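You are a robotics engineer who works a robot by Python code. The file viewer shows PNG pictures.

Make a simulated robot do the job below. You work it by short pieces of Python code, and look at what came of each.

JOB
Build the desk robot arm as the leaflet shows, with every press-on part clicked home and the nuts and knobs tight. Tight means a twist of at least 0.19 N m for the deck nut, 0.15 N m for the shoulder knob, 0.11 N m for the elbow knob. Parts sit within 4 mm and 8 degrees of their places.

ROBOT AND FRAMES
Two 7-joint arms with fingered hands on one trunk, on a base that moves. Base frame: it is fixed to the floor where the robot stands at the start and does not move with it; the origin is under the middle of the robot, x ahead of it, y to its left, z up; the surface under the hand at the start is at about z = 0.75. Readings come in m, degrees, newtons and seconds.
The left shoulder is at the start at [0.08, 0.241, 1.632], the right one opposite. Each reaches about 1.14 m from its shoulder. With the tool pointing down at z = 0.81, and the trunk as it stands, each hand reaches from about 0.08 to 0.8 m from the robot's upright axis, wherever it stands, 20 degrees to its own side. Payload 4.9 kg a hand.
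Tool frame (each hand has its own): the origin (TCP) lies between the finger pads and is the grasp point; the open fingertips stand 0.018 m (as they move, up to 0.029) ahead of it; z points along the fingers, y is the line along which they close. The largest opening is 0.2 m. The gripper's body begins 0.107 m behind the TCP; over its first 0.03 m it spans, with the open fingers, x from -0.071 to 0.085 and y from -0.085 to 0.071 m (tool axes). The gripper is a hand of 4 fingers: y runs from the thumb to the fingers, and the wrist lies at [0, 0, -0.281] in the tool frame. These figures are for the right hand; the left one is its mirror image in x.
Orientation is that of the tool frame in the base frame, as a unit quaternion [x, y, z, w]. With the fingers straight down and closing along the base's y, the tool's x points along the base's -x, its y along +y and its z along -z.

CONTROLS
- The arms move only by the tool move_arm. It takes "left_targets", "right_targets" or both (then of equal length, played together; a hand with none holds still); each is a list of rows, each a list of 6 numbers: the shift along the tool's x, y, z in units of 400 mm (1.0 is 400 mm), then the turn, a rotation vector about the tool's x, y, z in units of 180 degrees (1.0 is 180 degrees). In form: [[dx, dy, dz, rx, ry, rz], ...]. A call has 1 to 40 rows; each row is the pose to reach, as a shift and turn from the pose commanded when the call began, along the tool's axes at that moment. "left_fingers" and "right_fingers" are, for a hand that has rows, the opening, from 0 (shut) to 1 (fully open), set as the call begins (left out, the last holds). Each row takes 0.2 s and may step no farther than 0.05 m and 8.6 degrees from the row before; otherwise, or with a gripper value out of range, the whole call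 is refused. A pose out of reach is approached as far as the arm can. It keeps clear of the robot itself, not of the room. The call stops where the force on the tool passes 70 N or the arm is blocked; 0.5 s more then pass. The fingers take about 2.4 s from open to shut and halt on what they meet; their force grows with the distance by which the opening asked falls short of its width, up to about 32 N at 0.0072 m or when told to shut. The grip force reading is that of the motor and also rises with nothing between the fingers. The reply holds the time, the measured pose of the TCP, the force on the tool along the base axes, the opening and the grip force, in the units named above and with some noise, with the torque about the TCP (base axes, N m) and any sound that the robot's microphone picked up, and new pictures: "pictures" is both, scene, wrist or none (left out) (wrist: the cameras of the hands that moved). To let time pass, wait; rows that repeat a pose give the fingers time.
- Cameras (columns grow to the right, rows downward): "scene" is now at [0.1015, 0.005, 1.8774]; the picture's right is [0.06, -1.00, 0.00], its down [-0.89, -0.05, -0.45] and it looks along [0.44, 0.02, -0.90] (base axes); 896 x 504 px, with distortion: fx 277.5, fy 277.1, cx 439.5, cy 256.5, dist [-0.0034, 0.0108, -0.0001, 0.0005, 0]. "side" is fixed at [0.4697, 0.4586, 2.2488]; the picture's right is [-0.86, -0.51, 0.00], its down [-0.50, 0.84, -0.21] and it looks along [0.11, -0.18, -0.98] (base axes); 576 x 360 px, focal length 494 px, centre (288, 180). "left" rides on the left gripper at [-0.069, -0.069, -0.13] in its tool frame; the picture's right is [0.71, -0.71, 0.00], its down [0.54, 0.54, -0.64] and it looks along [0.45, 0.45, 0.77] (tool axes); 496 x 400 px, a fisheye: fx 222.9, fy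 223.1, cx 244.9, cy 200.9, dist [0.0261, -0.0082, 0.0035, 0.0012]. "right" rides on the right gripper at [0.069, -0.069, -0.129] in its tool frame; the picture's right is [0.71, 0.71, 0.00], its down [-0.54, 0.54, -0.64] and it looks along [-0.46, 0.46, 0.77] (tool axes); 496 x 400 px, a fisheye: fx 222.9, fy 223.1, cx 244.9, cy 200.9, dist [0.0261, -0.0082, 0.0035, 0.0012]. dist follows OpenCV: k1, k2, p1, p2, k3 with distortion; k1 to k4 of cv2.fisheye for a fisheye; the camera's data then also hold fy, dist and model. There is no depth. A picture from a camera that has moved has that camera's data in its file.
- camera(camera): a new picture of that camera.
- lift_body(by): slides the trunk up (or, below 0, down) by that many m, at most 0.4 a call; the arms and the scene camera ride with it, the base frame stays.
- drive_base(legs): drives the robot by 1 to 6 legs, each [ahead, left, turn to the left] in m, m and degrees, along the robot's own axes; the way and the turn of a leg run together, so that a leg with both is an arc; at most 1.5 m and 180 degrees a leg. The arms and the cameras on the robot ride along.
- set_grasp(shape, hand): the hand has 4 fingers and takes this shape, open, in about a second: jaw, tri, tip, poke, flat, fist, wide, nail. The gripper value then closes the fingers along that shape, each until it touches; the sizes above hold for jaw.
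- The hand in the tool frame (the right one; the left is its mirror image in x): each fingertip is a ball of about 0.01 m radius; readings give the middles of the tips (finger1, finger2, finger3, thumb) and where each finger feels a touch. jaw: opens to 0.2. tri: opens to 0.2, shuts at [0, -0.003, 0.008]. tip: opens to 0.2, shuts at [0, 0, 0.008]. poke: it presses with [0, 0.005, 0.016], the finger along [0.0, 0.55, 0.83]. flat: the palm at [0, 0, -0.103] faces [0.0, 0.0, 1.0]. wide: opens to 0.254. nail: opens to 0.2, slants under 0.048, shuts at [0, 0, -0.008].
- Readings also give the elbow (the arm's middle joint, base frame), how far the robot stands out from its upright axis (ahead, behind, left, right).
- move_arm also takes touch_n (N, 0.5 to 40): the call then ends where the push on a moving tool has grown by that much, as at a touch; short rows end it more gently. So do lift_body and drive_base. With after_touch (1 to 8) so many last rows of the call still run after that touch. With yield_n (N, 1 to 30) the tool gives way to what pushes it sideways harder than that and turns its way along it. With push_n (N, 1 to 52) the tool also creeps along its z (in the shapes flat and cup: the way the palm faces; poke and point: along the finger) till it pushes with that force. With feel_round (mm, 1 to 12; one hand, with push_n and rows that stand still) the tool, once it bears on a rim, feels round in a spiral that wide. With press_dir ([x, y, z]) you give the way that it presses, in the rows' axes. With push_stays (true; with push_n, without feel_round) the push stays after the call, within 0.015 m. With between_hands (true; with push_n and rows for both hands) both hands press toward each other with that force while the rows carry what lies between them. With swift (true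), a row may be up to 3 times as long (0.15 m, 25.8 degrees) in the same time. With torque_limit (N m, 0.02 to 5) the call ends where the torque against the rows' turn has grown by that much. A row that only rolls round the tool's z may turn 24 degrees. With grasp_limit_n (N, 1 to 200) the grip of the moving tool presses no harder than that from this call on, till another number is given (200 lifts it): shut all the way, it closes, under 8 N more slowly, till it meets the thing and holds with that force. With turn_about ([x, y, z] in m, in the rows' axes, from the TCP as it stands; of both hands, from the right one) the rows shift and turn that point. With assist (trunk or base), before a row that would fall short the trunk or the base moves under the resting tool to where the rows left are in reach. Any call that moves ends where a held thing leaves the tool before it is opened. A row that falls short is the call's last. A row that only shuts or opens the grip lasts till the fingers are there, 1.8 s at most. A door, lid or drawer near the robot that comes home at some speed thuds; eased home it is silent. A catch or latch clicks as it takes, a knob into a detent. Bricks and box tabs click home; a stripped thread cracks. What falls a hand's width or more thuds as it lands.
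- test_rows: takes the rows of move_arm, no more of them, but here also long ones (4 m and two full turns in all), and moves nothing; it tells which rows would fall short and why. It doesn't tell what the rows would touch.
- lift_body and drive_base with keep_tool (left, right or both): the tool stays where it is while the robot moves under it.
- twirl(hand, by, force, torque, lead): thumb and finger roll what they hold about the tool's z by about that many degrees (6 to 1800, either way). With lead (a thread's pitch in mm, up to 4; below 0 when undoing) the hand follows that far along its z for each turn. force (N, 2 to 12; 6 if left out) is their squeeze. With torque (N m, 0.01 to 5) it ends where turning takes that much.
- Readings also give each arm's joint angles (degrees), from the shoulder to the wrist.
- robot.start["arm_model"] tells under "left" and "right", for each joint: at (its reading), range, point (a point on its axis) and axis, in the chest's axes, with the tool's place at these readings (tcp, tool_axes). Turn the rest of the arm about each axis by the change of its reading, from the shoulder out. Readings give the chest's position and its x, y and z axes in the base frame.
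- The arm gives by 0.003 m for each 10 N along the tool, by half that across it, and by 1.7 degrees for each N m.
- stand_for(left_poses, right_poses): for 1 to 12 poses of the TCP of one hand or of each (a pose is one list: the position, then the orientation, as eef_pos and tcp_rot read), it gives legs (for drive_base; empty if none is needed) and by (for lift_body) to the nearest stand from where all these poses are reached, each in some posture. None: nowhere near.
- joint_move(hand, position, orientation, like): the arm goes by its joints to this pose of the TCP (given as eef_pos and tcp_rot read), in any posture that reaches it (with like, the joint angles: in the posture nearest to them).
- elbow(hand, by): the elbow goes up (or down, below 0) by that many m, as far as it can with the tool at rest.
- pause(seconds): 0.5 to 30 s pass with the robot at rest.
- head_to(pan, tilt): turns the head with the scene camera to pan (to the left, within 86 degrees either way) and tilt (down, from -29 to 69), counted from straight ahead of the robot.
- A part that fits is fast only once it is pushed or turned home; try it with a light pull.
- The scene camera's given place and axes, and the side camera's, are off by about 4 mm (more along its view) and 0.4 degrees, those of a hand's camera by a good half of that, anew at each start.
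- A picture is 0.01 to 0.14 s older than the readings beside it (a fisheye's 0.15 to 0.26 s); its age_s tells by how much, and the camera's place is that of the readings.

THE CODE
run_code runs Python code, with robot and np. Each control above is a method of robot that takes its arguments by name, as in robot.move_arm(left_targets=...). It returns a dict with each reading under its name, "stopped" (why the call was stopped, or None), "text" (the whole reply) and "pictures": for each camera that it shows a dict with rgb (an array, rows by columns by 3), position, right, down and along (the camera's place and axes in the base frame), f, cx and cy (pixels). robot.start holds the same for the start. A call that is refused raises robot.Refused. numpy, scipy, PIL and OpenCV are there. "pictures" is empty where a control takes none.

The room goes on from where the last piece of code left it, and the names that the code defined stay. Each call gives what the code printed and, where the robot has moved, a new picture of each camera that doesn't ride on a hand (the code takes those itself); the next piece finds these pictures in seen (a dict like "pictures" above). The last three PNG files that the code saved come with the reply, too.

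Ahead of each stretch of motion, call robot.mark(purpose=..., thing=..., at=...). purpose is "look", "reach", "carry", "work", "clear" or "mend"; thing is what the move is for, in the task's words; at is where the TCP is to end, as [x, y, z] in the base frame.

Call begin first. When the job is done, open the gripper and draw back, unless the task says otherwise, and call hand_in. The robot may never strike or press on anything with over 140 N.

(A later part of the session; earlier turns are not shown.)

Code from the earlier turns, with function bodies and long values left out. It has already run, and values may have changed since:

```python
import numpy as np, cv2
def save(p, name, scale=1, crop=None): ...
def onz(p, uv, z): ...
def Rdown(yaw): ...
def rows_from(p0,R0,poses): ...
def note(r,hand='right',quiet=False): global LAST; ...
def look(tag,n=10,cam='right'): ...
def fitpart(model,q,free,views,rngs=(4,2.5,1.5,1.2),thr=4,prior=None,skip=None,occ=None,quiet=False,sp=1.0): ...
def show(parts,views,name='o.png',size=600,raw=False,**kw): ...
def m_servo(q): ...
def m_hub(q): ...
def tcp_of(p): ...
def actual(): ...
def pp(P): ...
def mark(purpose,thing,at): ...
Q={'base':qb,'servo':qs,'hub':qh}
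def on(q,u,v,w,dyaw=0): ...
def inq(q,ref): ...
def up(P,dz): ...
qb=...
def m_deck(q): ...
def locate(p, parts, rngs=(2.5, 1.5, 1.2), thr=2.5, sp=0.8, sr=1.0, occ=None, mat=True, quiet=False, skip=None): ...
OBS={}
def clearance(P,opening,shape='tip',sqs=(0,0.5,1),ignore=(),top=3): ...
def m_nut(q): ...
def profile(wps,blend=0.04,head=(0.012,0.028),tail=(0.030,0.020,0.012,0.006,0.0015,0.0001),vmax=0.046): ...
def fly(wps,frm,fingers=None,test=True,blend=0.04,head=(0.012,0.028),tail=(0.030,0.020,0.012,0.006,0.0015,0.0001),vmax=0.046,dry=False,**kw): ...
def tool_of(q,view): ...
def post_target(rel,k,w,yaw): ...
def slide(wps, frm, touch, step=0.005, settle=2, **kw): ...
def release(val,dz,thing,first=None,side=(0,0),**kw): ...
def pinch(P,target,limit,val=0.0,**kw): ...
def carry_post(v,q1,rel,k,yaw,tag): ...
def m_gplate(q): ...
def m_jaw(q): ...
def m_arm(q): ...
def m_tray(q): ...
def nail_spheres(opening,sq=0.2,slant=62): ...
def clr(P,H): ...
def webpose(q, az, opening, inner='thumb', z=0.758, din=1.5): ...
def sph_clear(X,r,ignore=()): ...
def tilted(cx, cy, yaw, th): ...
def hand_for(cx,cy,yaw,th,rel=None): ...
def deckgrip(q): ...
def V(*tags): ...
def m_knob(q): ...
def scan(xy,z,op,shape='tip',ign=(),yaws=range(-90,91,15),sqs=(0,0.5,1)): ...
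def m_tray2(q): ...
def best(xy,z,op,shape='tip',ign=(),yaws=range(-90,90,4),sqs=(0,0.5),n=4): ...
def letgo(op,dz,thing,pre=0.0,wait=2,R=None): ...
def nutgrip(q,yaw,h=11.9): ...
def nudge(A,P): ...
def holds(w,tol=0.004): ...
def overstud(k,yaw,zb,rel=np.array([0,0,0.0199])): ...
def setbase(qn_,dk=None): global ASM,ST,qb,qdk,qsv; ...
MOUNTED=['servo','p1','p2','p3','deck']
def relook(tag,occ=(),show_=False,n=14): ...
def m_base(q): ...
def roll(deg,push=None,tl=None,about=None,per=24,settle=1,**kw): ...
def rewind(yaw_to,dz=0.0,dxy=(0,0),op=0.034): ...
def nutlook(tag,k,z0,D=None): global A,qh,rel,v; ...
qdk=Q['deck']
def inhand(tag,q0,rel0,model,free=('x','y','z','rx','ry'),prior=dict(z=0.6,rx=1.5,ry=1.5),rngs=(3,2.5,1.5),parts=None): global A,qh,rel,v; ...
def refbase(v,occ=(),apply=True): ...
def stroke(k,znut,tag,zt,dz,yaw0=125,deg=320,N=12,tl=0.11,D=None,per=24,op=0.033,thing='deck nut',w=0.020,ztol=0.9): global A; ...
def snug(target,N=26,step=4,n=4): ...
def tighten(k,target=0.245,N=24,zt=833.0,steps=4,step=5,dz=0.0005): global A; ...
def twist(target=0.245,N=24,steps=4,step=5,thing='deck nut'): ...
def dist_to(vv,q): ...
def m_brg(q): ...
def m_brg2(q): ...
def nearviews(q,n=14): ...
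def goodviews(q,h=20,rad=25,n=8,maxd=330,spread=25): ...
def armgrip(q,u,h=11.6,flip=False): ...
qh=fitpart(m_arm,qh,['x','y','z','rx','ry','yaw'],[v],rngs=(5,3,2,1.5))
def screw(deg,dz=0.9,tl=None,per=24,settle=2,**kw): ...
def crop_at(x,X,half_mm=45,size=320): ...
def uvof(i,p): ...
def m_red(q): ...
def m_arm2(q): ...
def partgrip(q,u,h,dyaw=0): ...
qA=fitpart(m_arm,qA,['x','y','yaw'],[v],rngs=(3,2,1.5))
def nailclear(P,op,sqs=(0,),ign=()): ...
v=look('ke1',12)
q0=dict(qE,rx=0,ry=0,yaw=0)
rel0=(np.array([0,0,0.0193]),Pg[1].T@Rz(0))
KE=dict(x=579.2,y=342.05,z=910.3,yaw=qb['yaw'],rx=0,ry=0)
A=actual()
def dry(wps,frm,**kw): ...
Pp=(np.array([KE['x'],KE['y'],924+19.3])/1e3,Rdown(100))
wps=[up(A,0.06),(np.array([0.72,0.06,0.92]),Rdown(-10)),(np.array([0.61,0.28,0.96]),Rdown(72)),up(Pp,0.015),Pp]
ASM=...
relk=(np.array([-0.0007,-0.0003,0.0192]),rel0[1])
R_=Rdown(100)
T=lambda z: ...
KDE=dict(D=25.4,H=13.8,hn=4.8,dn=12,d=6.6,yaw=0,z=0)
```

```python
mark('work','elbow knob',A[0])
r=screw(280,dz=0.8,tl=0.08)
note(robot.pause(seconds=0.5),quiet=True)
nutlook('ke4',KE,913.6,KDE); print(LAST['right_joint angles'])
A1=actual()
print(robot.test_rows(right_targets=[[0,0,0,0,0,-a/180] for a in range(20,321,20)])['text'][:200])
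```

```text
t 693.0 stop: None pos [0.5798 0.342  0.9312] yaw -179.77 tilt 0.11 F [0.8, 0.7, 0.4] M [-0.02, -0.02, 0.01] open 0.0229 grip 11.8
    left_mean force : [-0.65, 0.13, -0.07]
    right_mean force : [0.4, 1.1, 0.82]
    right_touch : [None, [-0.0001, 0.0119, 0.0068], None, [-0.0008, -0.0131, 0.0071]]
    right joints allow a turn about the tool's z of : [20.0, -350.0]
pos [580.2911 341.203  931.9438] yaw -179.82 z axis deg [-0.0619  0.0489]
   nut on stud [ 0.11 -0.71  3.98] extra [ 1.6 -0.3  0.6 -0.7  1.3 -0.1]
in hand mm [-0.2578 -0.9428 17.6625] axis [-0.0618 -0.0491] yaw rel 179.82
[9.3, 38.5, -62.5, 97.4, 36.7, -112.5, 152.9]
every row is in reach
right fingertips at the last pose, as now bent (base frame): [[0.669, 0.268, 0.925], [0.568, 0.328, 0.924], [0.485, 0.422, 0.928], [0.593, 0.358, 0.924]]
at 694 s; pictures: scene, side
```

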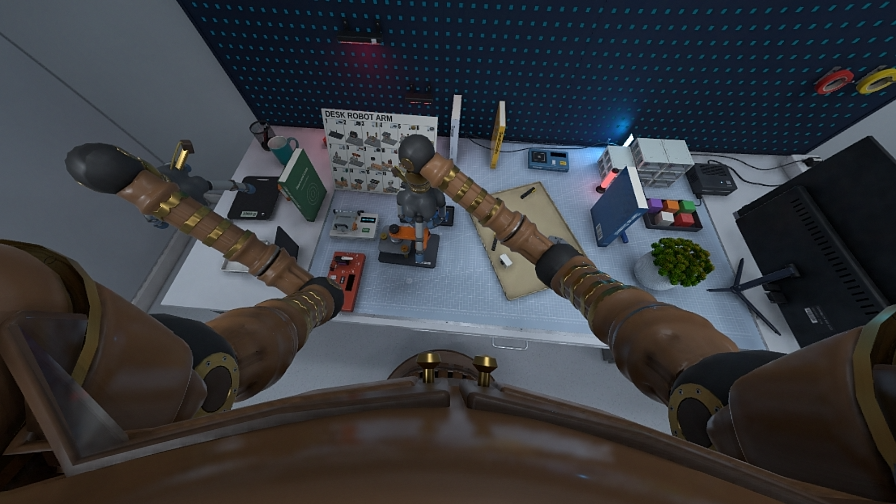

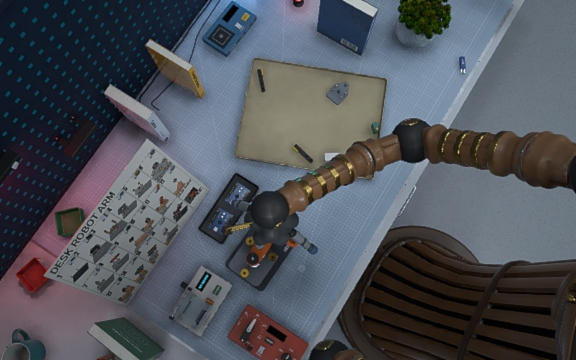

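```python
KE.update(x=579.6)
kw=dict(D=KDE,op=0.036,thing='elbow knob',w=0.0225,tl=0.07,ztol=1.2,yaw0=135,deg=315,N=11)
r=stroke(KE,914.0,'ke5',932.0,0.0,**kw)
if not r['stopped']:
    r=stroke(KE,913.2,'ke6',931.5,931.5-A[0][2]*1e3,**kw)
```

```text
t 698.4 stop: None pos [0.5793 0.3416 0.931 ] yaw 135.23 tilt 0.32 F [0.2, 0.3, -0.1] M [0.03, 0.01, 0.01] open 0.036 grip 0.1
    left_mean force : [-0.21, -0.14, 0.22]
    right_mean force : [0.53, -0.14, -0.33]
    right joints allow a turn about the tool's z of : [340.0, -30.0]
pos [579.3033 340.7456 931.9986] yaw 135.28 z axis deg [-0.2439 -0.2249]
   nut on stud [-0.09 -0.76  4.61] extra [ 0.4 -0.7 -0.2  1.5  2.5  0.4]
in hand mm [-0.1011 -1.6941 17.0788] axis [-0.015   0.3314] yaw rel -135.28
t 704.1 stop: None pos [0.5801 0.3427 0.9316] yaw 180.00 tilt 0.47 F [-0.5, -0.4, -0.7] M [0.0, 0.0, 0.02] open 0.0228 grip 11.2
    left_mean force : [0.23, 0.04, -0.09]
    right_mean force : [-0.38, -0.8, -0.03]
    right_touch : [None, [-0.0001, 0.011, 0.008], None, [-0.0009, -0.0128, 0.006]]
    right joints allow a turn about the tool's z of : [20.0, -350.0]
pos [580.815  341.4239 931.127 ] yaw 179.95 z axis deg [-0.375  -0.1584]
   nut on stud [ 0.08 -0.05  2.6 ] extra [ 0.8 -0.6  1.2  0.3 -0.4  1.6]
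in hand mm [-1.0446 -0.8066 18.236 ] axis [-0.3748  0.1587] yaw rel -179.95
t 709.3 stop: None pos [0.5803 0.3426 0.9332] yaw 134.82 tilt 0.32 F [-0.2, 0.0, 0.7] M [-0.03, 0.02, 0.02] open 0.0359 grip 0.0
    left_mean force : [-0.19, -0.18, 0.28]
    right_mean force : [-0.01, -0.08, -0.2]
    right joints allow a turn about the tool's z of : [340.0, -30.0]
pos [579.5941 341.3993 933.356 ] yaw 134.82 z axis deg [-0.2595 -0.1851]
   nut on stud [-0.1  -0.57  3.64] extra [ 0.8 -2.1  1.2  2.3  2.   0.8]
in hand mm [ 0.019  -0.9068 19.4107] axis [-0.0516  0.3146] yaw rel -134.82
nudged [ 0.   0.7 -1.9]
t 715.5 stop: None pos [0.5789 0.3439 0.9286] yaw 180.00 tilt 0.26 F [-0.6, 0.3, 0.1] M [0.0, 0.03, 0.01] open 0.0208 grip 11.4
    left_mean force : [-0.6, 0.06, -0.23]
    right_mean force : [-1.98, -0.62, 0.55]
    right_touch : [None, [-0.0003, 0.0143, 0.0081], None, [0.0008, -0.0122, 0.0072]]
    right joints allow a turn about the tool's z of : [20.0, -350.0]
pos [579.8657 342.5731 928.9858] yaw -179.94 z axis deg [-0.3277  0.1445]
   nut on stud [ 0.1  -0.14  1.71] extra [ 1.3 -2.   0.6 -3.7 -2.1 -4.8]
in hand mm [-0.0184  0.4268 16.9794] axis [-0.3276 -0.1449] yaw rel 179.94
at 715 s; pictures: scene, side
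```

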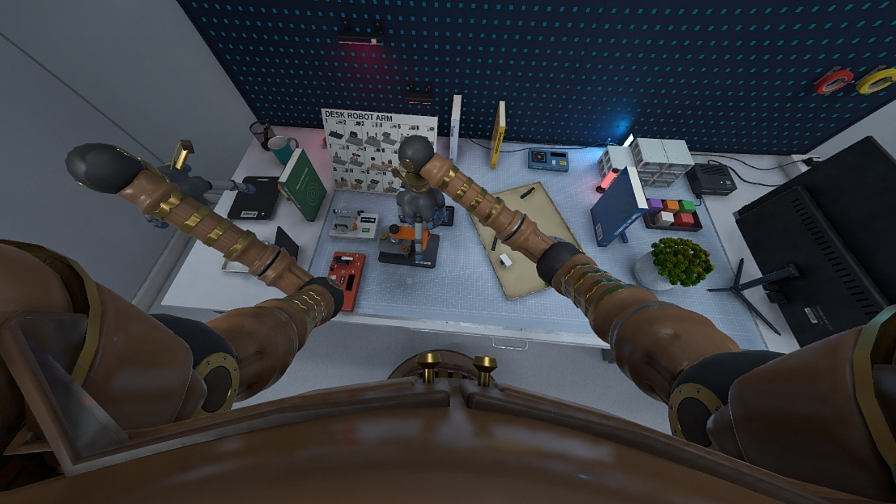

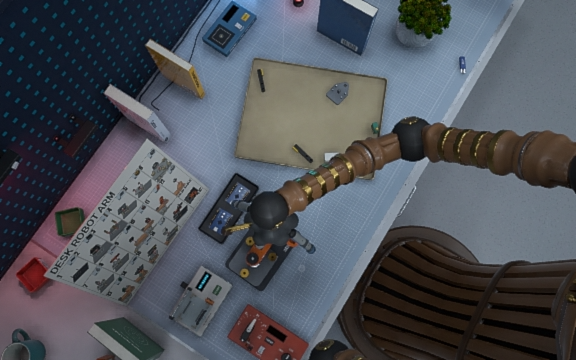

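```python
for tg in (('ke4','ke5a'),('ke5b','ke6a')):
    qq=fitpart(m_knob,dict(KDE,x=KE['x'],y=KE['y'],z=913.5),['x','y','z'],V(*tg),rngs=(3,2,1.5))
KE.update(x=579.9)
kw.update(ztol=1.0)
r=stroke(KE,912.2,'ke7',930.8,930.8-A[0][2]*1e3,per=20,**kw)
```

```text
x=580.15(0.10) y=342.01(0.05) z=914.57(0.16) | n [94, 145] mad px 0.21
x=579.64(0.11) y=341.99(0.05) z=913.04(0.17) | n [98, 150] mad px 0.29
t 719.4 stop: None pos [0.5797 0.3444 0.9318] yaw 135.08 tilt 0.36 F [-0.4, 0.2, 0.2] M [0.0, 0.0, 0.01] open 0.0364 grip 0.1
    left_mean force : [-0.3, 0.03, 0.37]
    right_mean force : [0.28, 0.06, 0.11]
    right joints allow a turn about the tool's z of : [340.0, -30.0]
pos [579.1757 341.797  932.4326] yaw 134.89 z axis deg [-0.138  -0.1061]
   nut on stud [-0.4  -0.63  3.64] extra [ 0.2 -1.5  0.5  1.   2.6  5.5]
in hand mm [ 1.0431 -0.8972 18.4921] axis [-0.0223  0.1727] yaw rel -134.89
nudged [ 0.7  0.3 -1.6]
t 726.0 stop: None pos [0.5799 0.3437 0.9303] yaw -179.77 tilt 0.26 F [-0.8, 0.3, -0.5] M [0.02, 0.03, 0.01] open 0.0211 grip 10.9
    left_mean force : [0.03, 0.23, 0.04]
    right_mean force : [-1.61, -0.03, -0.19]
    right_touch : [None, [0.0005, 0.0137, 0.0084], None, [-0.0017, -0.0112, 0.0082]]
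    right joints allow a turn about the tool's z of : [20.0, -350.0]
pos [579.9555 342.712  929.8203] yaw -179.85 z axis deg [-0.2596 -0.1509]
   nut on stud [ 0.32 -0.04  1.14] extra [ 1.4 -1.3  0.5 -0.2 -0.5  0.7]
in hand mm [ 0.0863  0.2464 18.383 ] axis [-0.26    0.1503] yaw rel 179.85
at 726 s; pictures: scene, side
```

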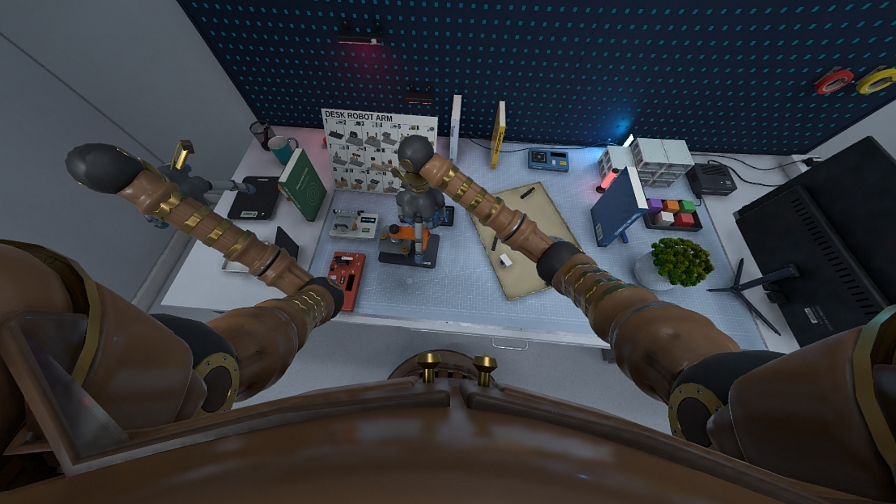

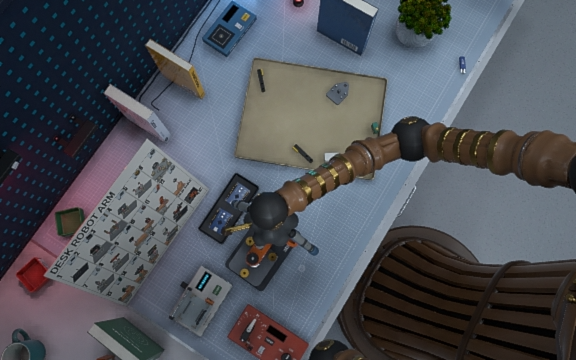

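```python
kw.update(ztol=1.3,N=13)
r=stroke(KE,911.6,'ke8',930.6,0.3,per=12,**kw)
print(LAST['right_moment'])
```

```text
t 731.5 stop: None pos [0.5802 0.3432 0.9305] yaw 134.97 tilt 0.26 F [0.3, -0.3, -0.7] M [0.02, 0.03, 0.01] open 0.0379 grip 0.0
    left_mean force : [0.25, 0.1, -0.03]
    right_mean force : [-0.07, -0.16, 0.2]
    right joints allow a turn about the tool's z of : [340.0, -30.0]
pos [580.4755 342.4318 931.6972] yaw 134.85 z axis deg [-0.1151 -0.1887]
   nut on stud [ 0.24 -0.92  2.89] extra [-0.4 -1.5  1.6  0.2  0.2  0.9]
in hand mm [ 0.3533 -0.2105 18.5103] axis [0.0526 0.2147] yaw rel -134.85
t 739.5 stop: stopped in row 30 (right hand): the torque grew by the amount asked; the commanded pose is now the measured one pos [0.5892 0.3438 0.9306] yaw -179.54 tilt 0.49 F [9.4, 3.6, 0.0] M [0.04, -0.04, 0.08] open 0.0235 grip 13.0
    right_touch : [None, [-0.0033, 0.0115, 0.006], None, [-0.0034, -0.01, 0.006]]
    right joints allow a turn about the tool's z of : [20.0, -350.0]
    stopped in row 30 (right hand) : the torque grew by the amount asked; the commanded pose is now the measured one
pos [588.9552 342.3087 929.9719] yaw -179.61 z axis deg [0.5552 0.2316]
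   nut on stud [0.06 0.6  0.44] extra [ 1.  -2.6  0.2 -1.5 -1.6  0.1]
in hand mm [-9.8324  0.1178 19.1398] axis [ 0.5567 -0.2278] yaw rel 179.61
[0.01, -0.05, 0.09]
at 740 s; pictures: scene, side
```

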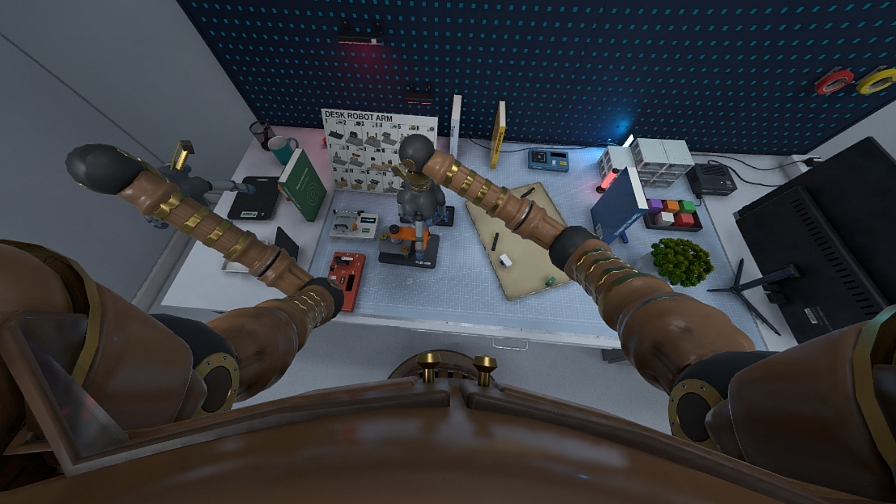

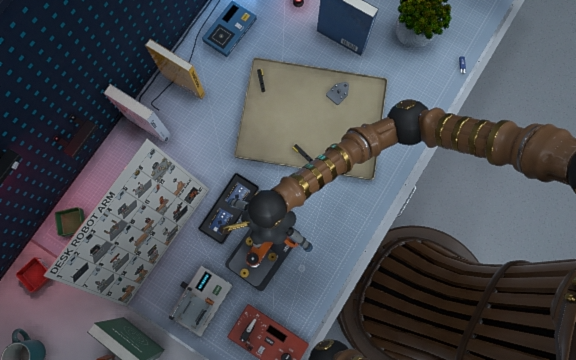

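```python
mark('mend','elbow knob',[KE['x']/1e3,KE['y']/1e3,0.9303])
A1=actual(); s=A1[1].T@np.array([KE['x']/1e3-A[0][0],KE['y']/1e3-A[0][1],0.0006])/0.4
rows=[[0,0,-0.0005/0.4,0,0,0]]*2+[[float(s[0]*f),float(s[1]*f),float(s[2]),0,0,-a/180] for f,a in ((0.5,8),(0.9,26),(1,44),(1,50),(1,50),(1,50))]
r=robot.move_arm(right_targets=rows,right_fingers=0.038/0.2); note(r)
nutlook('ke9',KE,910.8,KDE)
b_,d_=refbase(v,[(m_knob,qh)]+ASM[2:]+[(m_hub,Q['hub'])])
save(v,'a.png',2.5)
```

```text
Traceback (most recent call last):
  File "code270", line 4, in <module>
    r=robot.move_arm(right_targets=rows,right_fingers=0.038/0.2); note(r)
Refused: row 4 steps farther than a row can; nothing moved
at 740 s; pictures: scene, side
```

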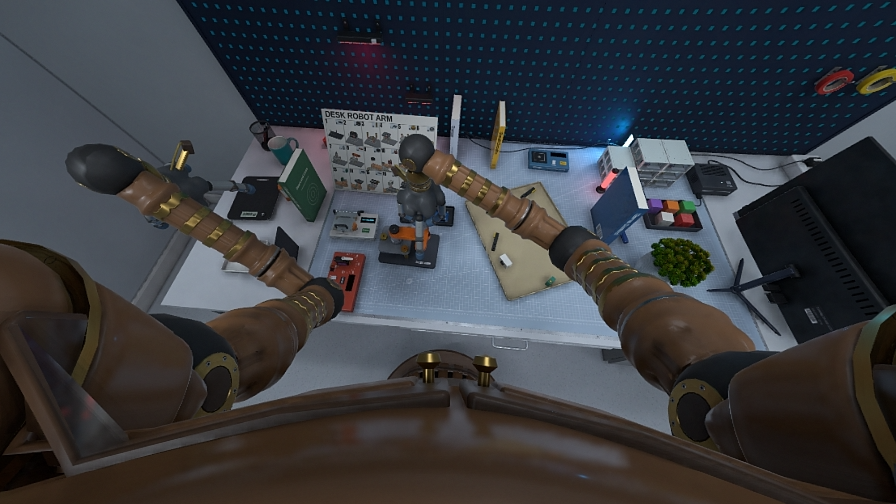

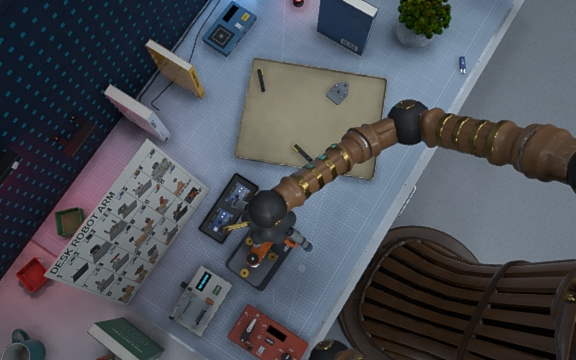

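```python
rows=[[0,0,-0.0005/0.4,0,0,0]]*2+[[float(s[0]*f),float(s[1]*f),float(s[2]),0,0,0] for f in (0.4,0.55,0.55,0.55)]
r=robot.move_arm(right_targets=rows,right_fingers=0.038/0.2); note(r)
nutlook('ke9',KE,910.8,KDE)
b_,d_=refbase(v,[(m_knob,qh)]+ASM[2:]+[(m_hub,Q['hub'])])
save(v,'a.png',2.5)
```

```text
t 742.5 stop: None pos [0.5806 0.3432 0.9307] yaw -179.43 tilt 0.41 F [0.1, -0.4, 0.5] M [-0.02, -0.01, 0.01] open 0.0385 grip 0.0
    left_mean force : [0.18, 0.18, -0.23]
    right_mean force : [0.0, -0.01, -0.16]
    right joints allow a turn about the tool's z of : [20.0, -350.0]
pos [580.4297 341.7288 930.6419] yaw -179.38 z axis deg [0.3593 0.153 ]
   nut on stud [0.61 0.06 1.55] extra [ 1.4 -1.4 -0.5 -0.9  1.3  1.8]
in hand mm [-0.6546 -0.9402 18.7888] axis [ 0.3609 -0.1491] yaw rel 179.38
mat only: base [-0.1   0.48  0.12] deck [-0.57 -0.28  0.21] mat n 473 mad 0.11
at 743 s; pictures: scene, side, a.png
```

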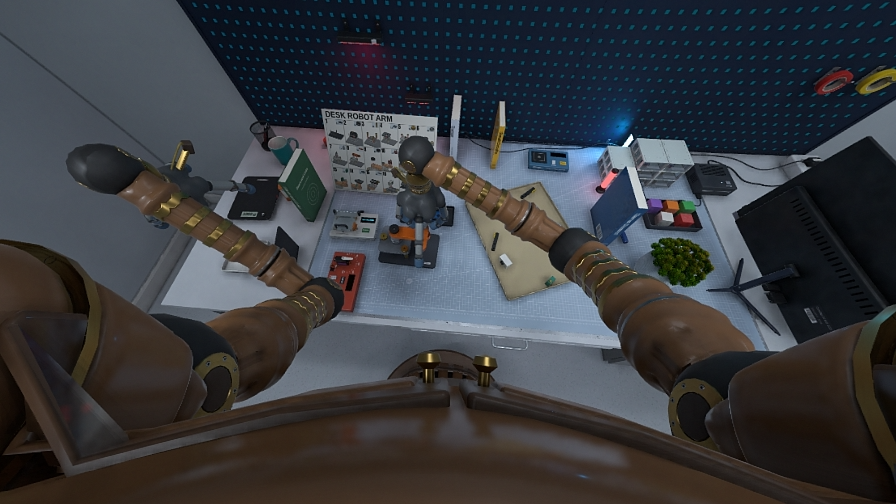

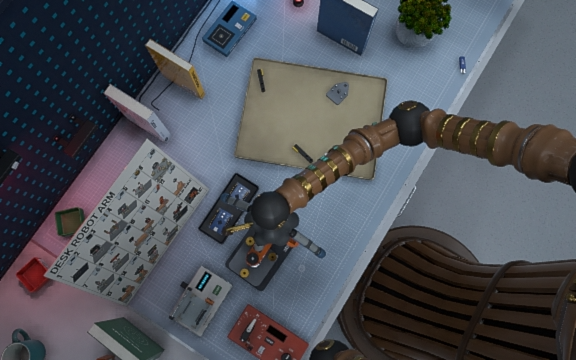

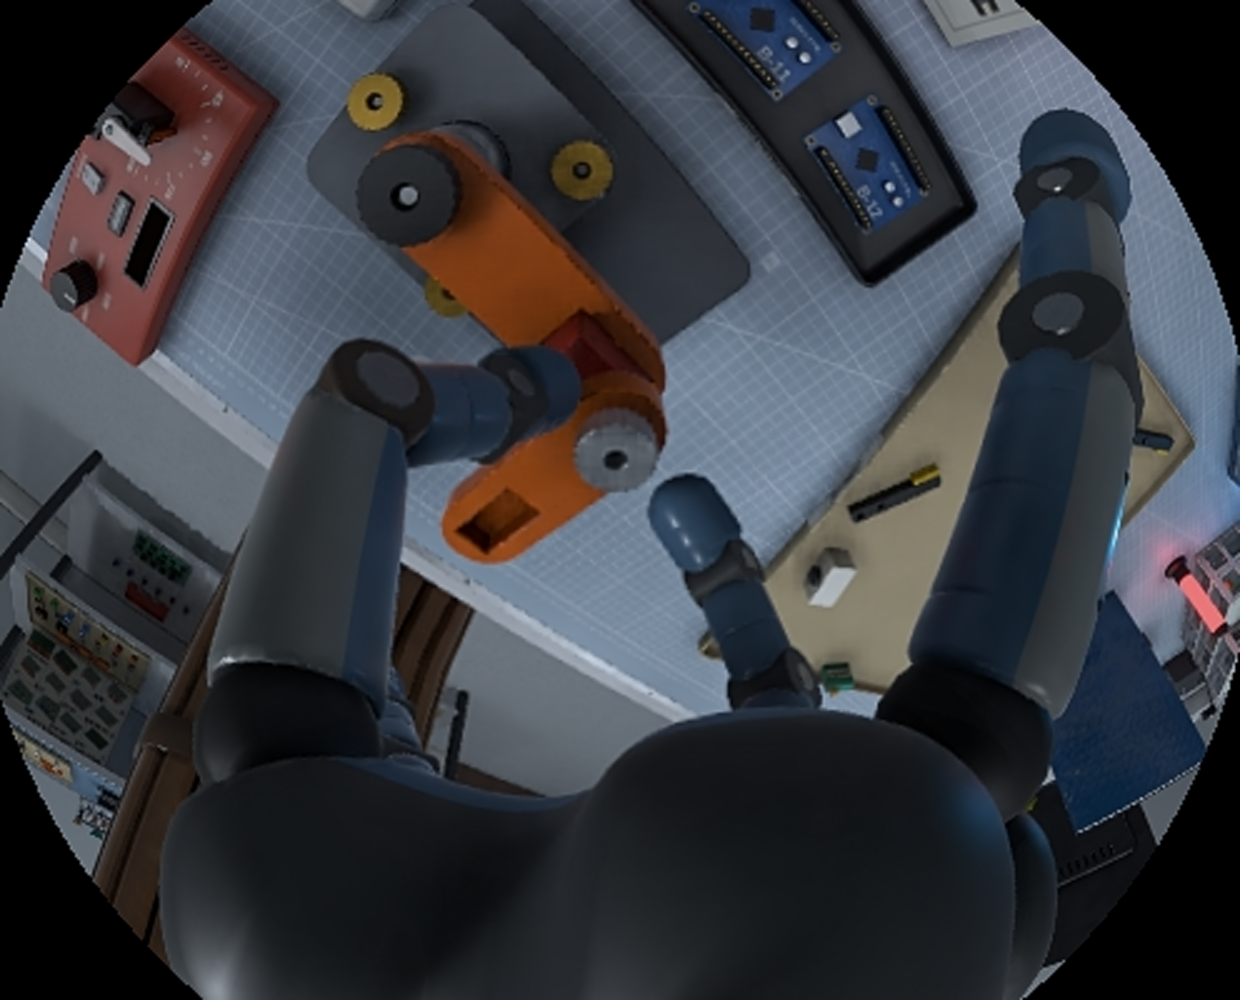

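```python
r=robot.move_arm(right_targets=[[0,0,0,0,0,-a/180] for a in (12,32,43,45,45,45)]); note(r)
nutlook('ke10',KE,910.8,KDE)
P=(np.array([KE['x'],KE['y'],930.3])/1e3,A[1]); d=A[1].T@(P[0]-A[0])*1e3; print(d)
if abs(d[0])>0.9 or abs(d[1])>1.5 or abs(d[2])>1.0: A=nudge(A,P)
r=twist(target=0.155,N=17,steps=4,step=4,thing='elbow knob')
```

```text
t 743.8 stop: None pos [0.5802 0.3433 0.9311] yaw -134.20 tilt 0.58 F [0.0, 0.2, 1.0] M [0.02, -0.01, 0.02] open 0.0385 grip 0.0
    left_mean force : [0.14, -0.31, 0.03]
    right_mean force : [0.11, 0.27, 0.25]
    right joints allow a turn about the tool's z of : [70.0, -300.0]
pos [580.6746 342.2008 931.289 ] yaw -134.05 z axis deg [0.5414 0.3483]
   nut on stud [0.07 0.26 0.32] extra [ 1.4 -0.3  0.5 -1.5  2.5 -1.8]
in hand mm [-0.9513 -0.7831 20.6577] axis [0.6268 0.147 ] yaw rel 134.05
[-0.6218 -0.4892  0.981 ]
t 745.3 stop: None pos [0.5801 0.3435 0.9306] yaw -134.35 tilt 0.70 F [0.0, 0.8, -0.5] M [-0.02, -0.02, -0.02] open 0.0198 grip 17.1
    left_mean force : [-0.05, -0.12, -0.12]
    right_mean force : [-0.07, 0.06, 0.1]
    right_touch : [None, [0.0, 0.0126, 0.009], None, [-0.0009, -0.0126, 0.0077]]
    right joints allow a turn about the tool's z of : [70.0, -300.0]
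   tips [[0.1322, -0.0006, -0.002], [-0.0003, 0.0187, 0.0076], [-0.1337, 0.0004, -0.0043], [-0.0001, -0.019, 0.0076]]
t 746.8 stop: None pos [0.5792 0.3437 0.9305] yaw -138.27 tilt 0.26 F [-0.7, -0.1, -0.2] M [0.01, -0.01, 0.07] open 0.0194 grip 16.9
    right_touch : [None, [0.0015, 0.0133, 0.0074], None, [-0.0004, -0.0123, 0.0084]]
    right joints allow a turn about the tool's z of : [60.0, -310.0]
    [[116.0, -0.3, 6.0], [0.8, 19.2, 8.1], [-115.2, 0.2, 5.4], [-0.1, -19.0, 7.6]]
t 747.7 stop: None pos [0.579  0.3435 0.9306] yaw -141.93 tilt 0.00 F [-0.9, 0.1, -0.5] M [0.01, 0.04, 0.11] open 0.0195 grip 17.2
    right_touch : [None, [0.0012, 0.0137, 0.0083], None, [0.0005, -0.0127, 0.0084]]
    right joints allow a turn about the tool's z of : [60.0, -310.0]
    [[116.0, -0.3, 6.0], [2.0, 19.2, 8.7], [-115.2, 0.2, 5.4], [-0.1, -19.0, 7.6]]
t 748.8 stop: None pos [0.5792 0.3436 0.9306] yaw -145.70 tilt 0.11 F [-2.6, 0.2, 1.0] M [0.0, 0.04, 0.2] open 0.0195 grip 17.0
    right_touch : [None, [0.0009, 0.0131, 0.0082], None, [0.0011, -0.013, 0.0075]]
    right joints allow a turn about the tool's z of : [50.0, -310.0]
    [[116.0, -0.3, 6.0], [2.0, 19.2, 8.7], [-115.2, 0.2, 5.4], [-0.1, -19.0, 7.6]]
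at 749 s; pictures: scene, side
```

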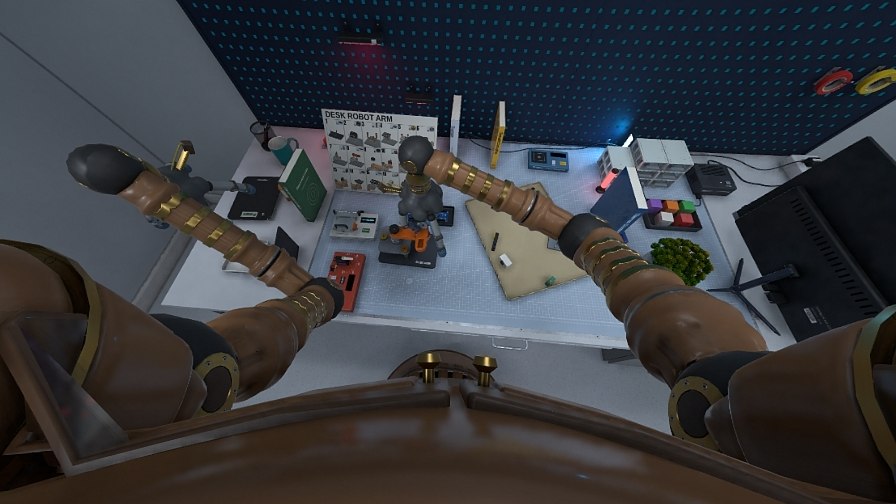

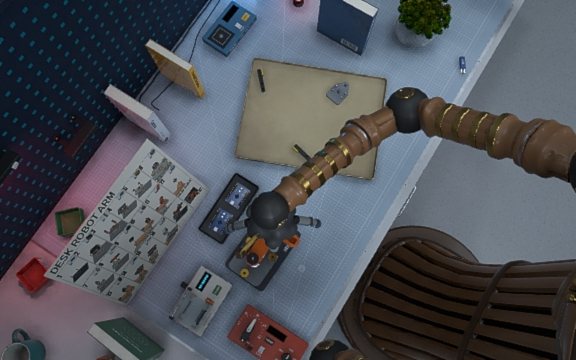

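```python
r=letgo(0.038,0.028,'elbow knob')
Q['knobE']=dict(KDE,x=KE['x'],y=KE['y'],z=910.6,rx=0,ry=0); OBS['knobE']=(m_knob,Q['knobE']); MOUNTED.append('knobE')
v=look('ke11',14); locate(v,ASM[:7],occ=[(m_knob,Q['knobE']),(m_arm,Q['short']),(m_red,Q['red'])]); A=tcp_of(v); pp(A)
qq=fitpart(m_arm,Q['short'],['x','y','z','yaw','rx','ry'],V('ke11','ke10','ke9','ke7a','ke3','ke2'),occ=[(m_knob,Q['knobE'])]); print(inq(qq,Q['red']))
x=V('short0')[0]
for p,z in (((728,42),780),((785,68),780),((735,168),780),((678,140),780),((753,75),789)): print((onz(x,np.array(p)/2.5,z/1e3)*1e3).round(1))
vs=goodviews(dict(x=476,y=-102,z=754),h=36,rad=12,maxd=330,n=8,spread=15)
qG=dict(x=476,y=-102,z=753.8,yaw=130,L=29.5,W=15,H=26,so=8,sw=6.5,sh=8)
show([(m_servo,qG)],vs[:6],name='/tmp/o.png',size=400,raw=True)
```

```text
t 751.8 stop: None pos [0.5811 0.3437 0.9607] yaw -146.39 tilt 0.00 F [0.0, -0.1, -0.5] M [0.01, 0.0, -0.02] open 0.0388 grip 0.1
    right joints allow a turn about the tool's z of : [50.0, -310.0]
locate ke11 [ 1.32 -0.83  0.72 -0.66  1.65  0.47] sd [0.12 0.14 0.13 0.4  0.32 0.3 ] n [551, 276, 89, 145, 149, 145, 321] 517
pos [580.7747 342.5936 960.8581] yaw -146.24 z axis deg [0.1356 0.013 ]
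x=579.05(0.04) y=342.55(0.04) z=897.54(0.06) yaw=177.30(0.04) rx=1.30(0.14) ry=-0.36(0.07) | n [196, 212, 293, 321, 174, 163] mad px 0.29
[  8.6421  -0.7066  38.236  -89.7951]
[460.6 -94.1 780. ]
[470.7 -82.9 780. ]
[ 491.3 -103.4  780. ]
[ 479.9 -114.3  780. ]
[469.9 -93.4 789. ]
[('short1', 153), ('short2', 168), ('hub1', 226), ('long1', 243), ('hub0', 250), ('long0', 257)]
at 752 s; pictures: scene, side
```

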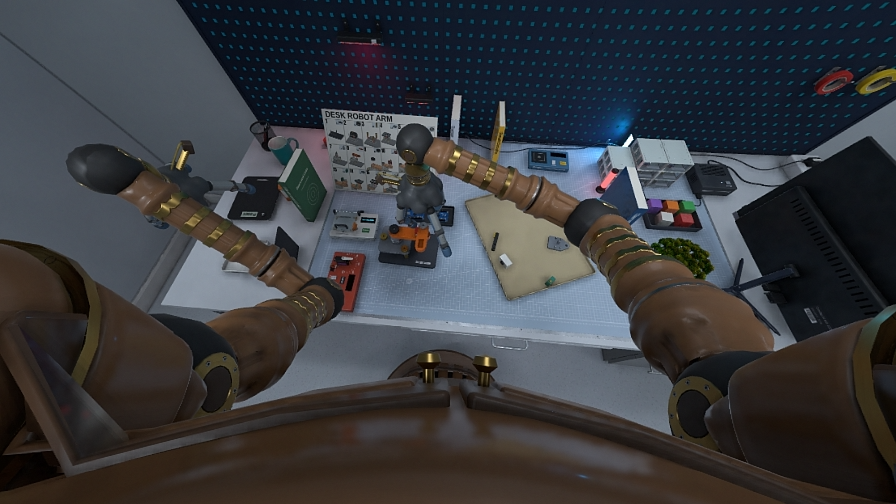

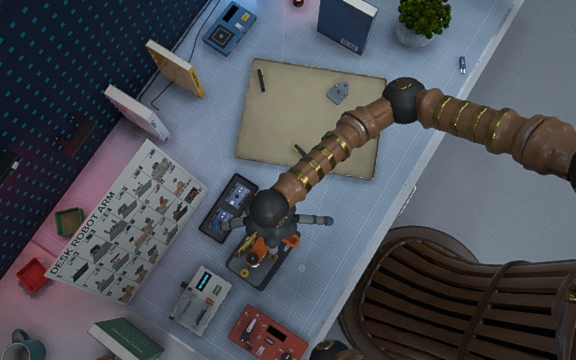

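View /tmp/o.png

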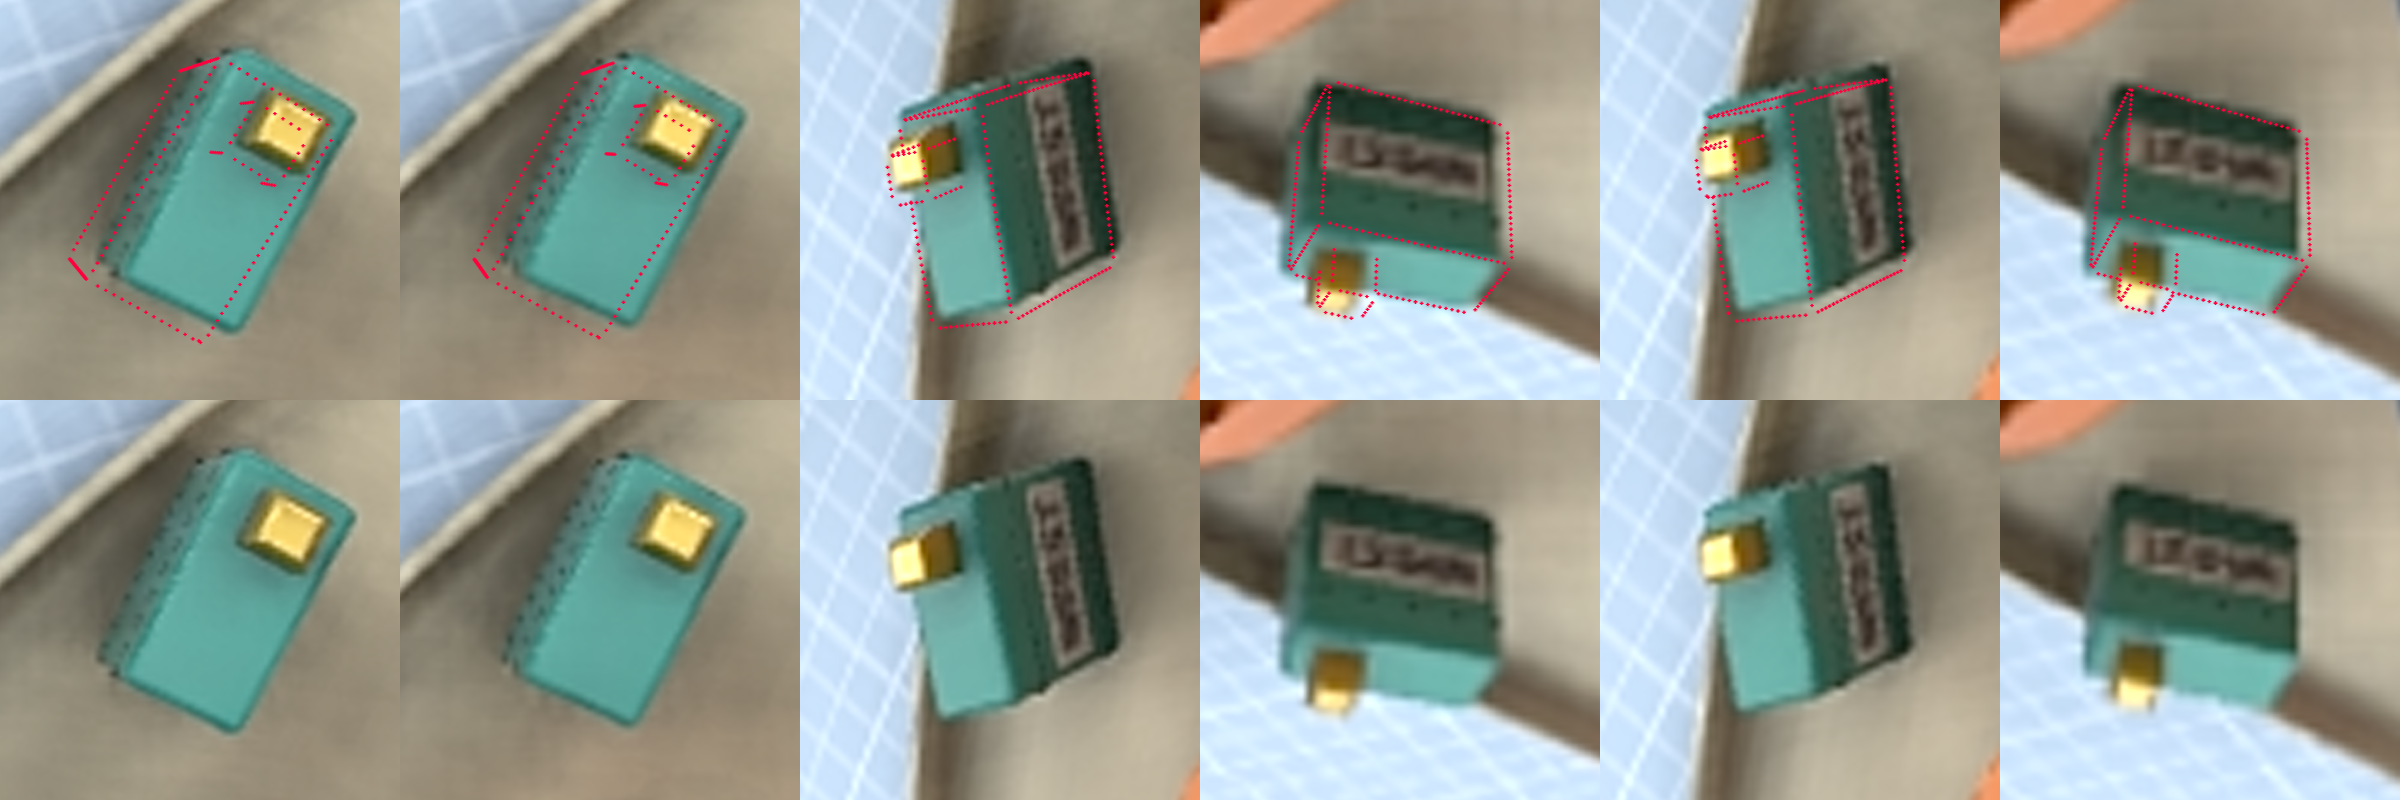

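```python
qG.update(x=475.6,y=-99.0,yaw=134)
qG=fitpart(m_servo,qG,['x','y','yaw','H'],vs,rngs=(4,3,2))
qG=fitpart(m_servo,qG,['x','y','yaw','L','W','H','so','sw','sh'],vs,rngs=(2,1.5,1.2))
show([(m_servo,qG)],vs[:6],name='/tmp/o.png',size=400)
Q['short']=fitpart(m_arm,dict(Q['short'],rx=0,ry=0),['x','y','z','yaw'],V('ke11','ke10','ke9','ke7a','ke3','ke2','short9'),occ=[(m_knob,Q['knobE'])]); OBS['short']=(m_arm,Q['short'])
qq=fitpart(m_arm2,dict(Q['short'],pd=9.5),['pd'],V('short9','ke9'),rngs=(4,2,1.5),occ=[(m_knob,Q['knobE'])])
qq=fitpart(m_arm2,dict(qA,pd=9.5),['pd'],V('short0','short1'),rngs=(4,2,1.5))
OBS['green']=(m_servo,qG)
tq=dict(qG,rx=0,ry=0); tq.update(on(Q['short'],57.36,0,12.68-qq['pd']))
for h in (21,22):
    print('jaw',h,clearance(partgrip(qG,0,h,-180),0.044,'jaw',(0,),('green',)),clearance(partgrip(tq,0,h,-180),0.028,'jaw',(0,),('green',)))
    print('tip',h,clearance(partgrip(qG,0,h,-180),0.030,'tip',(0,0.5,1),('green',)),clearance(partgrip(tq,0,h,-180),0.014,'tip',(0,0.5,1),('green',)))
```

```text
x=475.78(0.02) y=-99.25(0.02) yaw=134.16(0.12) H=27.53(0.04) | n [201, 203, 233, 231, 233, 231] mad px 0.29
x=475.85(0.02) y=-99.11(0.03) yaw=134.47(0.13) L=29.59(0.04) W=13.97(0.05) H=27.81(0.05) so=7.70(0.04) sw=6.61(0.06) sh=7.14(0.11) | n [199, 200, 230, 225, 231, 226] mad px 0.23
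x=579.00(0.03) y=342.31(0.03) z=897.44(0.04) yaw=177.04(0.04) | n [356, 194, 207, 295, 320, 178, 163] mad px 0.29
pd=10.64(0.14) | n [410, 375] mad px 0.31
pd=11.33(0.09) | n [502, 507] mad px 0.32
jaw 21 [('tray', (-0.0, 1)), ('cam', (74.2, 2)), ('gplate', (87.0, 3))] [('short', (-0.8, 1)), ('knobE', (2.7, 3)), ('red', (14.2, 3))]
tip 21 [('tray', (-0.4, 4)), ('gplate', (42.3, 3)), ('cam', (76.0, 2))] [('short', (-0.8, 2)), ('knobE', (30.9, 3)), ('red', (39.0, 3))]
jaw 22 [('tray', (0.9, 1)), ('cam', (74.7, 2)), ('gplate', (87.6, 3))] [('short', (0.2, 1)), ('knobE', (3.3, 3)), ('red', (14.8, 3))]
tip 22 [('tray', (0.6, 4)), ('gplate', (42.8, 3)), ('cam', (76.5, 2))] [('short', (0.2, 2)), ('knobE', (31.1, 3)), ('red', (39.5, 3))]
at 752 s; pictures: o.png
```

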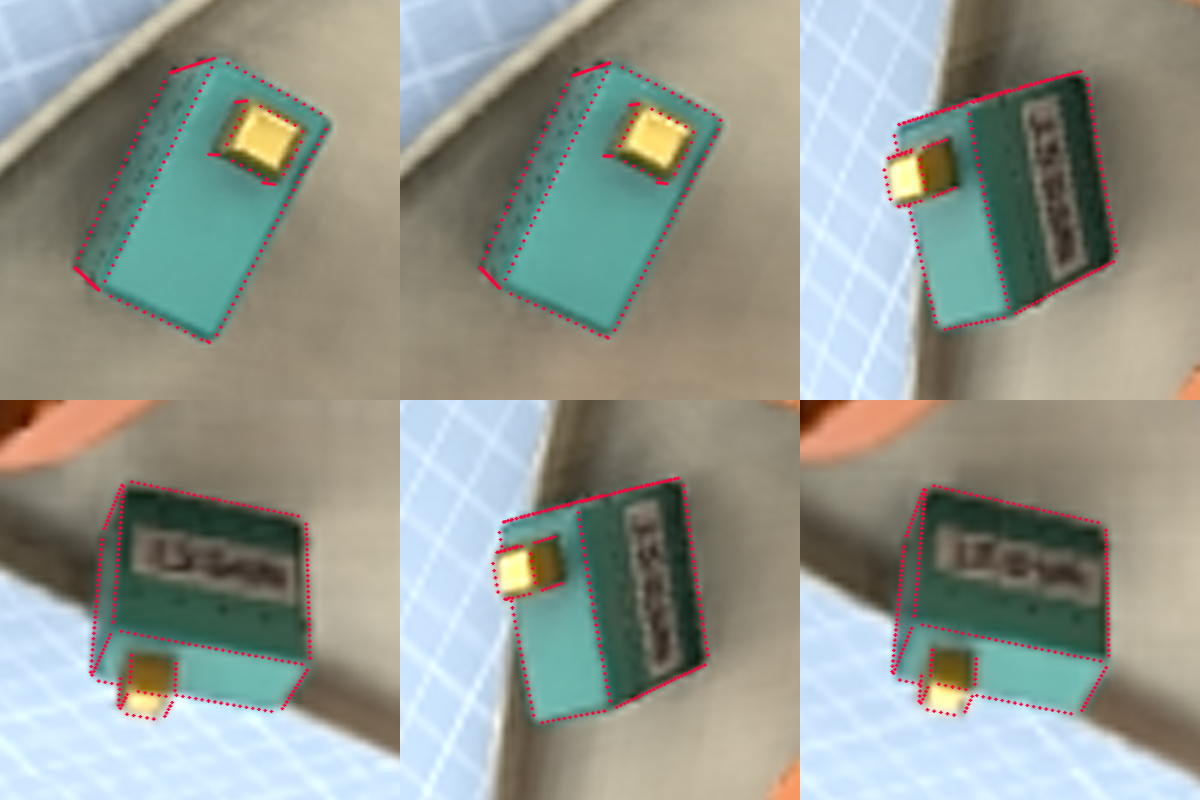

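View /tmp/o.png

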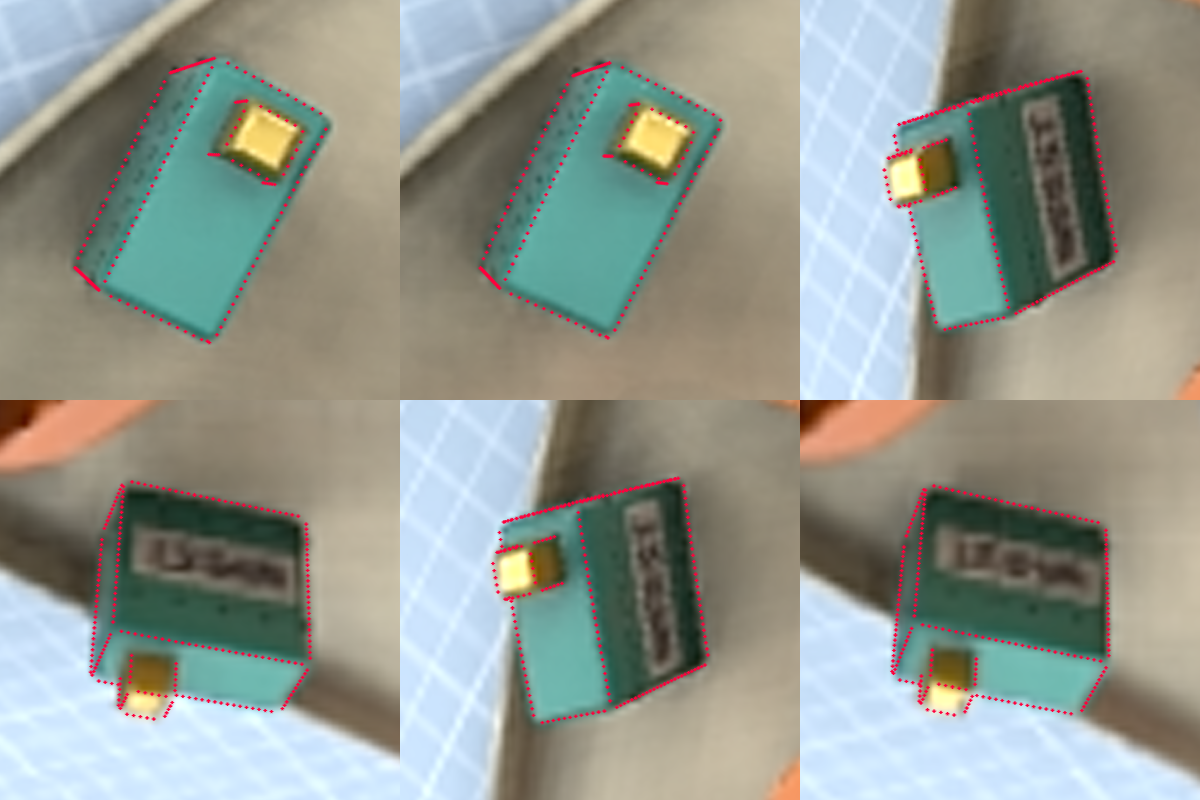

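```python
qG['W']=14.4; Q['short']['pd']=10.7
Pg=partgrip(qG,0,24.2,-180); pp(Pg)
mark('reach','green servo',Pg[0])
A=actual()
wps=[(np.array([0.54,0.16,0.95]),Rdown(-110)),up(Pg,0.075),up(Pg,0.028)]
print(dry(wps+[Pg],A))
r=fly(wps,A,fingers=0.030/0.2,blend=0.04)
v=look('gr0',12); locate(v,[]); A=tcp_of(v); pp(A)
qG=fitpart(m_servo,qG,['x','y','yaw'],[v],rngs=(3,2,1.5))
show([(m_servo,qG)],[v],name='/tmp/o.png',size=500,raw=True)
```

```text
pos [475.8476 -99.1125 786.    ] yaw -45.53 z axis deg [0. 0.]
(20, 'every row is in reach')
t 756.5 stop: None pos [ 0.4769 -0.0993  0.8125] yaw -45.39 tilt 0.41 F [0.2, -0.6, 0.2] M [-0.01, 0.01, -0.02] open 0.0301 grip 0.1
    right joints allow a turn about the tool's z of : [200.0, -200.0]
locate gr0 [ 0.15 -0.97  0.04  1.73 -0.06  0.68] sd [0.1  0.08 0.06 0.47 0.26 0.18] n [] 583
pos [ 477.3308 -100.1583  811.4922] yaw -45.47 z axis deg [0.2641 0.2713]
x=475.53(0.07) y=-99.32(0.06) yaw=132.69(0.36) | n [187] mad px 0.22
at 757 s; pictures: scene, side, o.png
```

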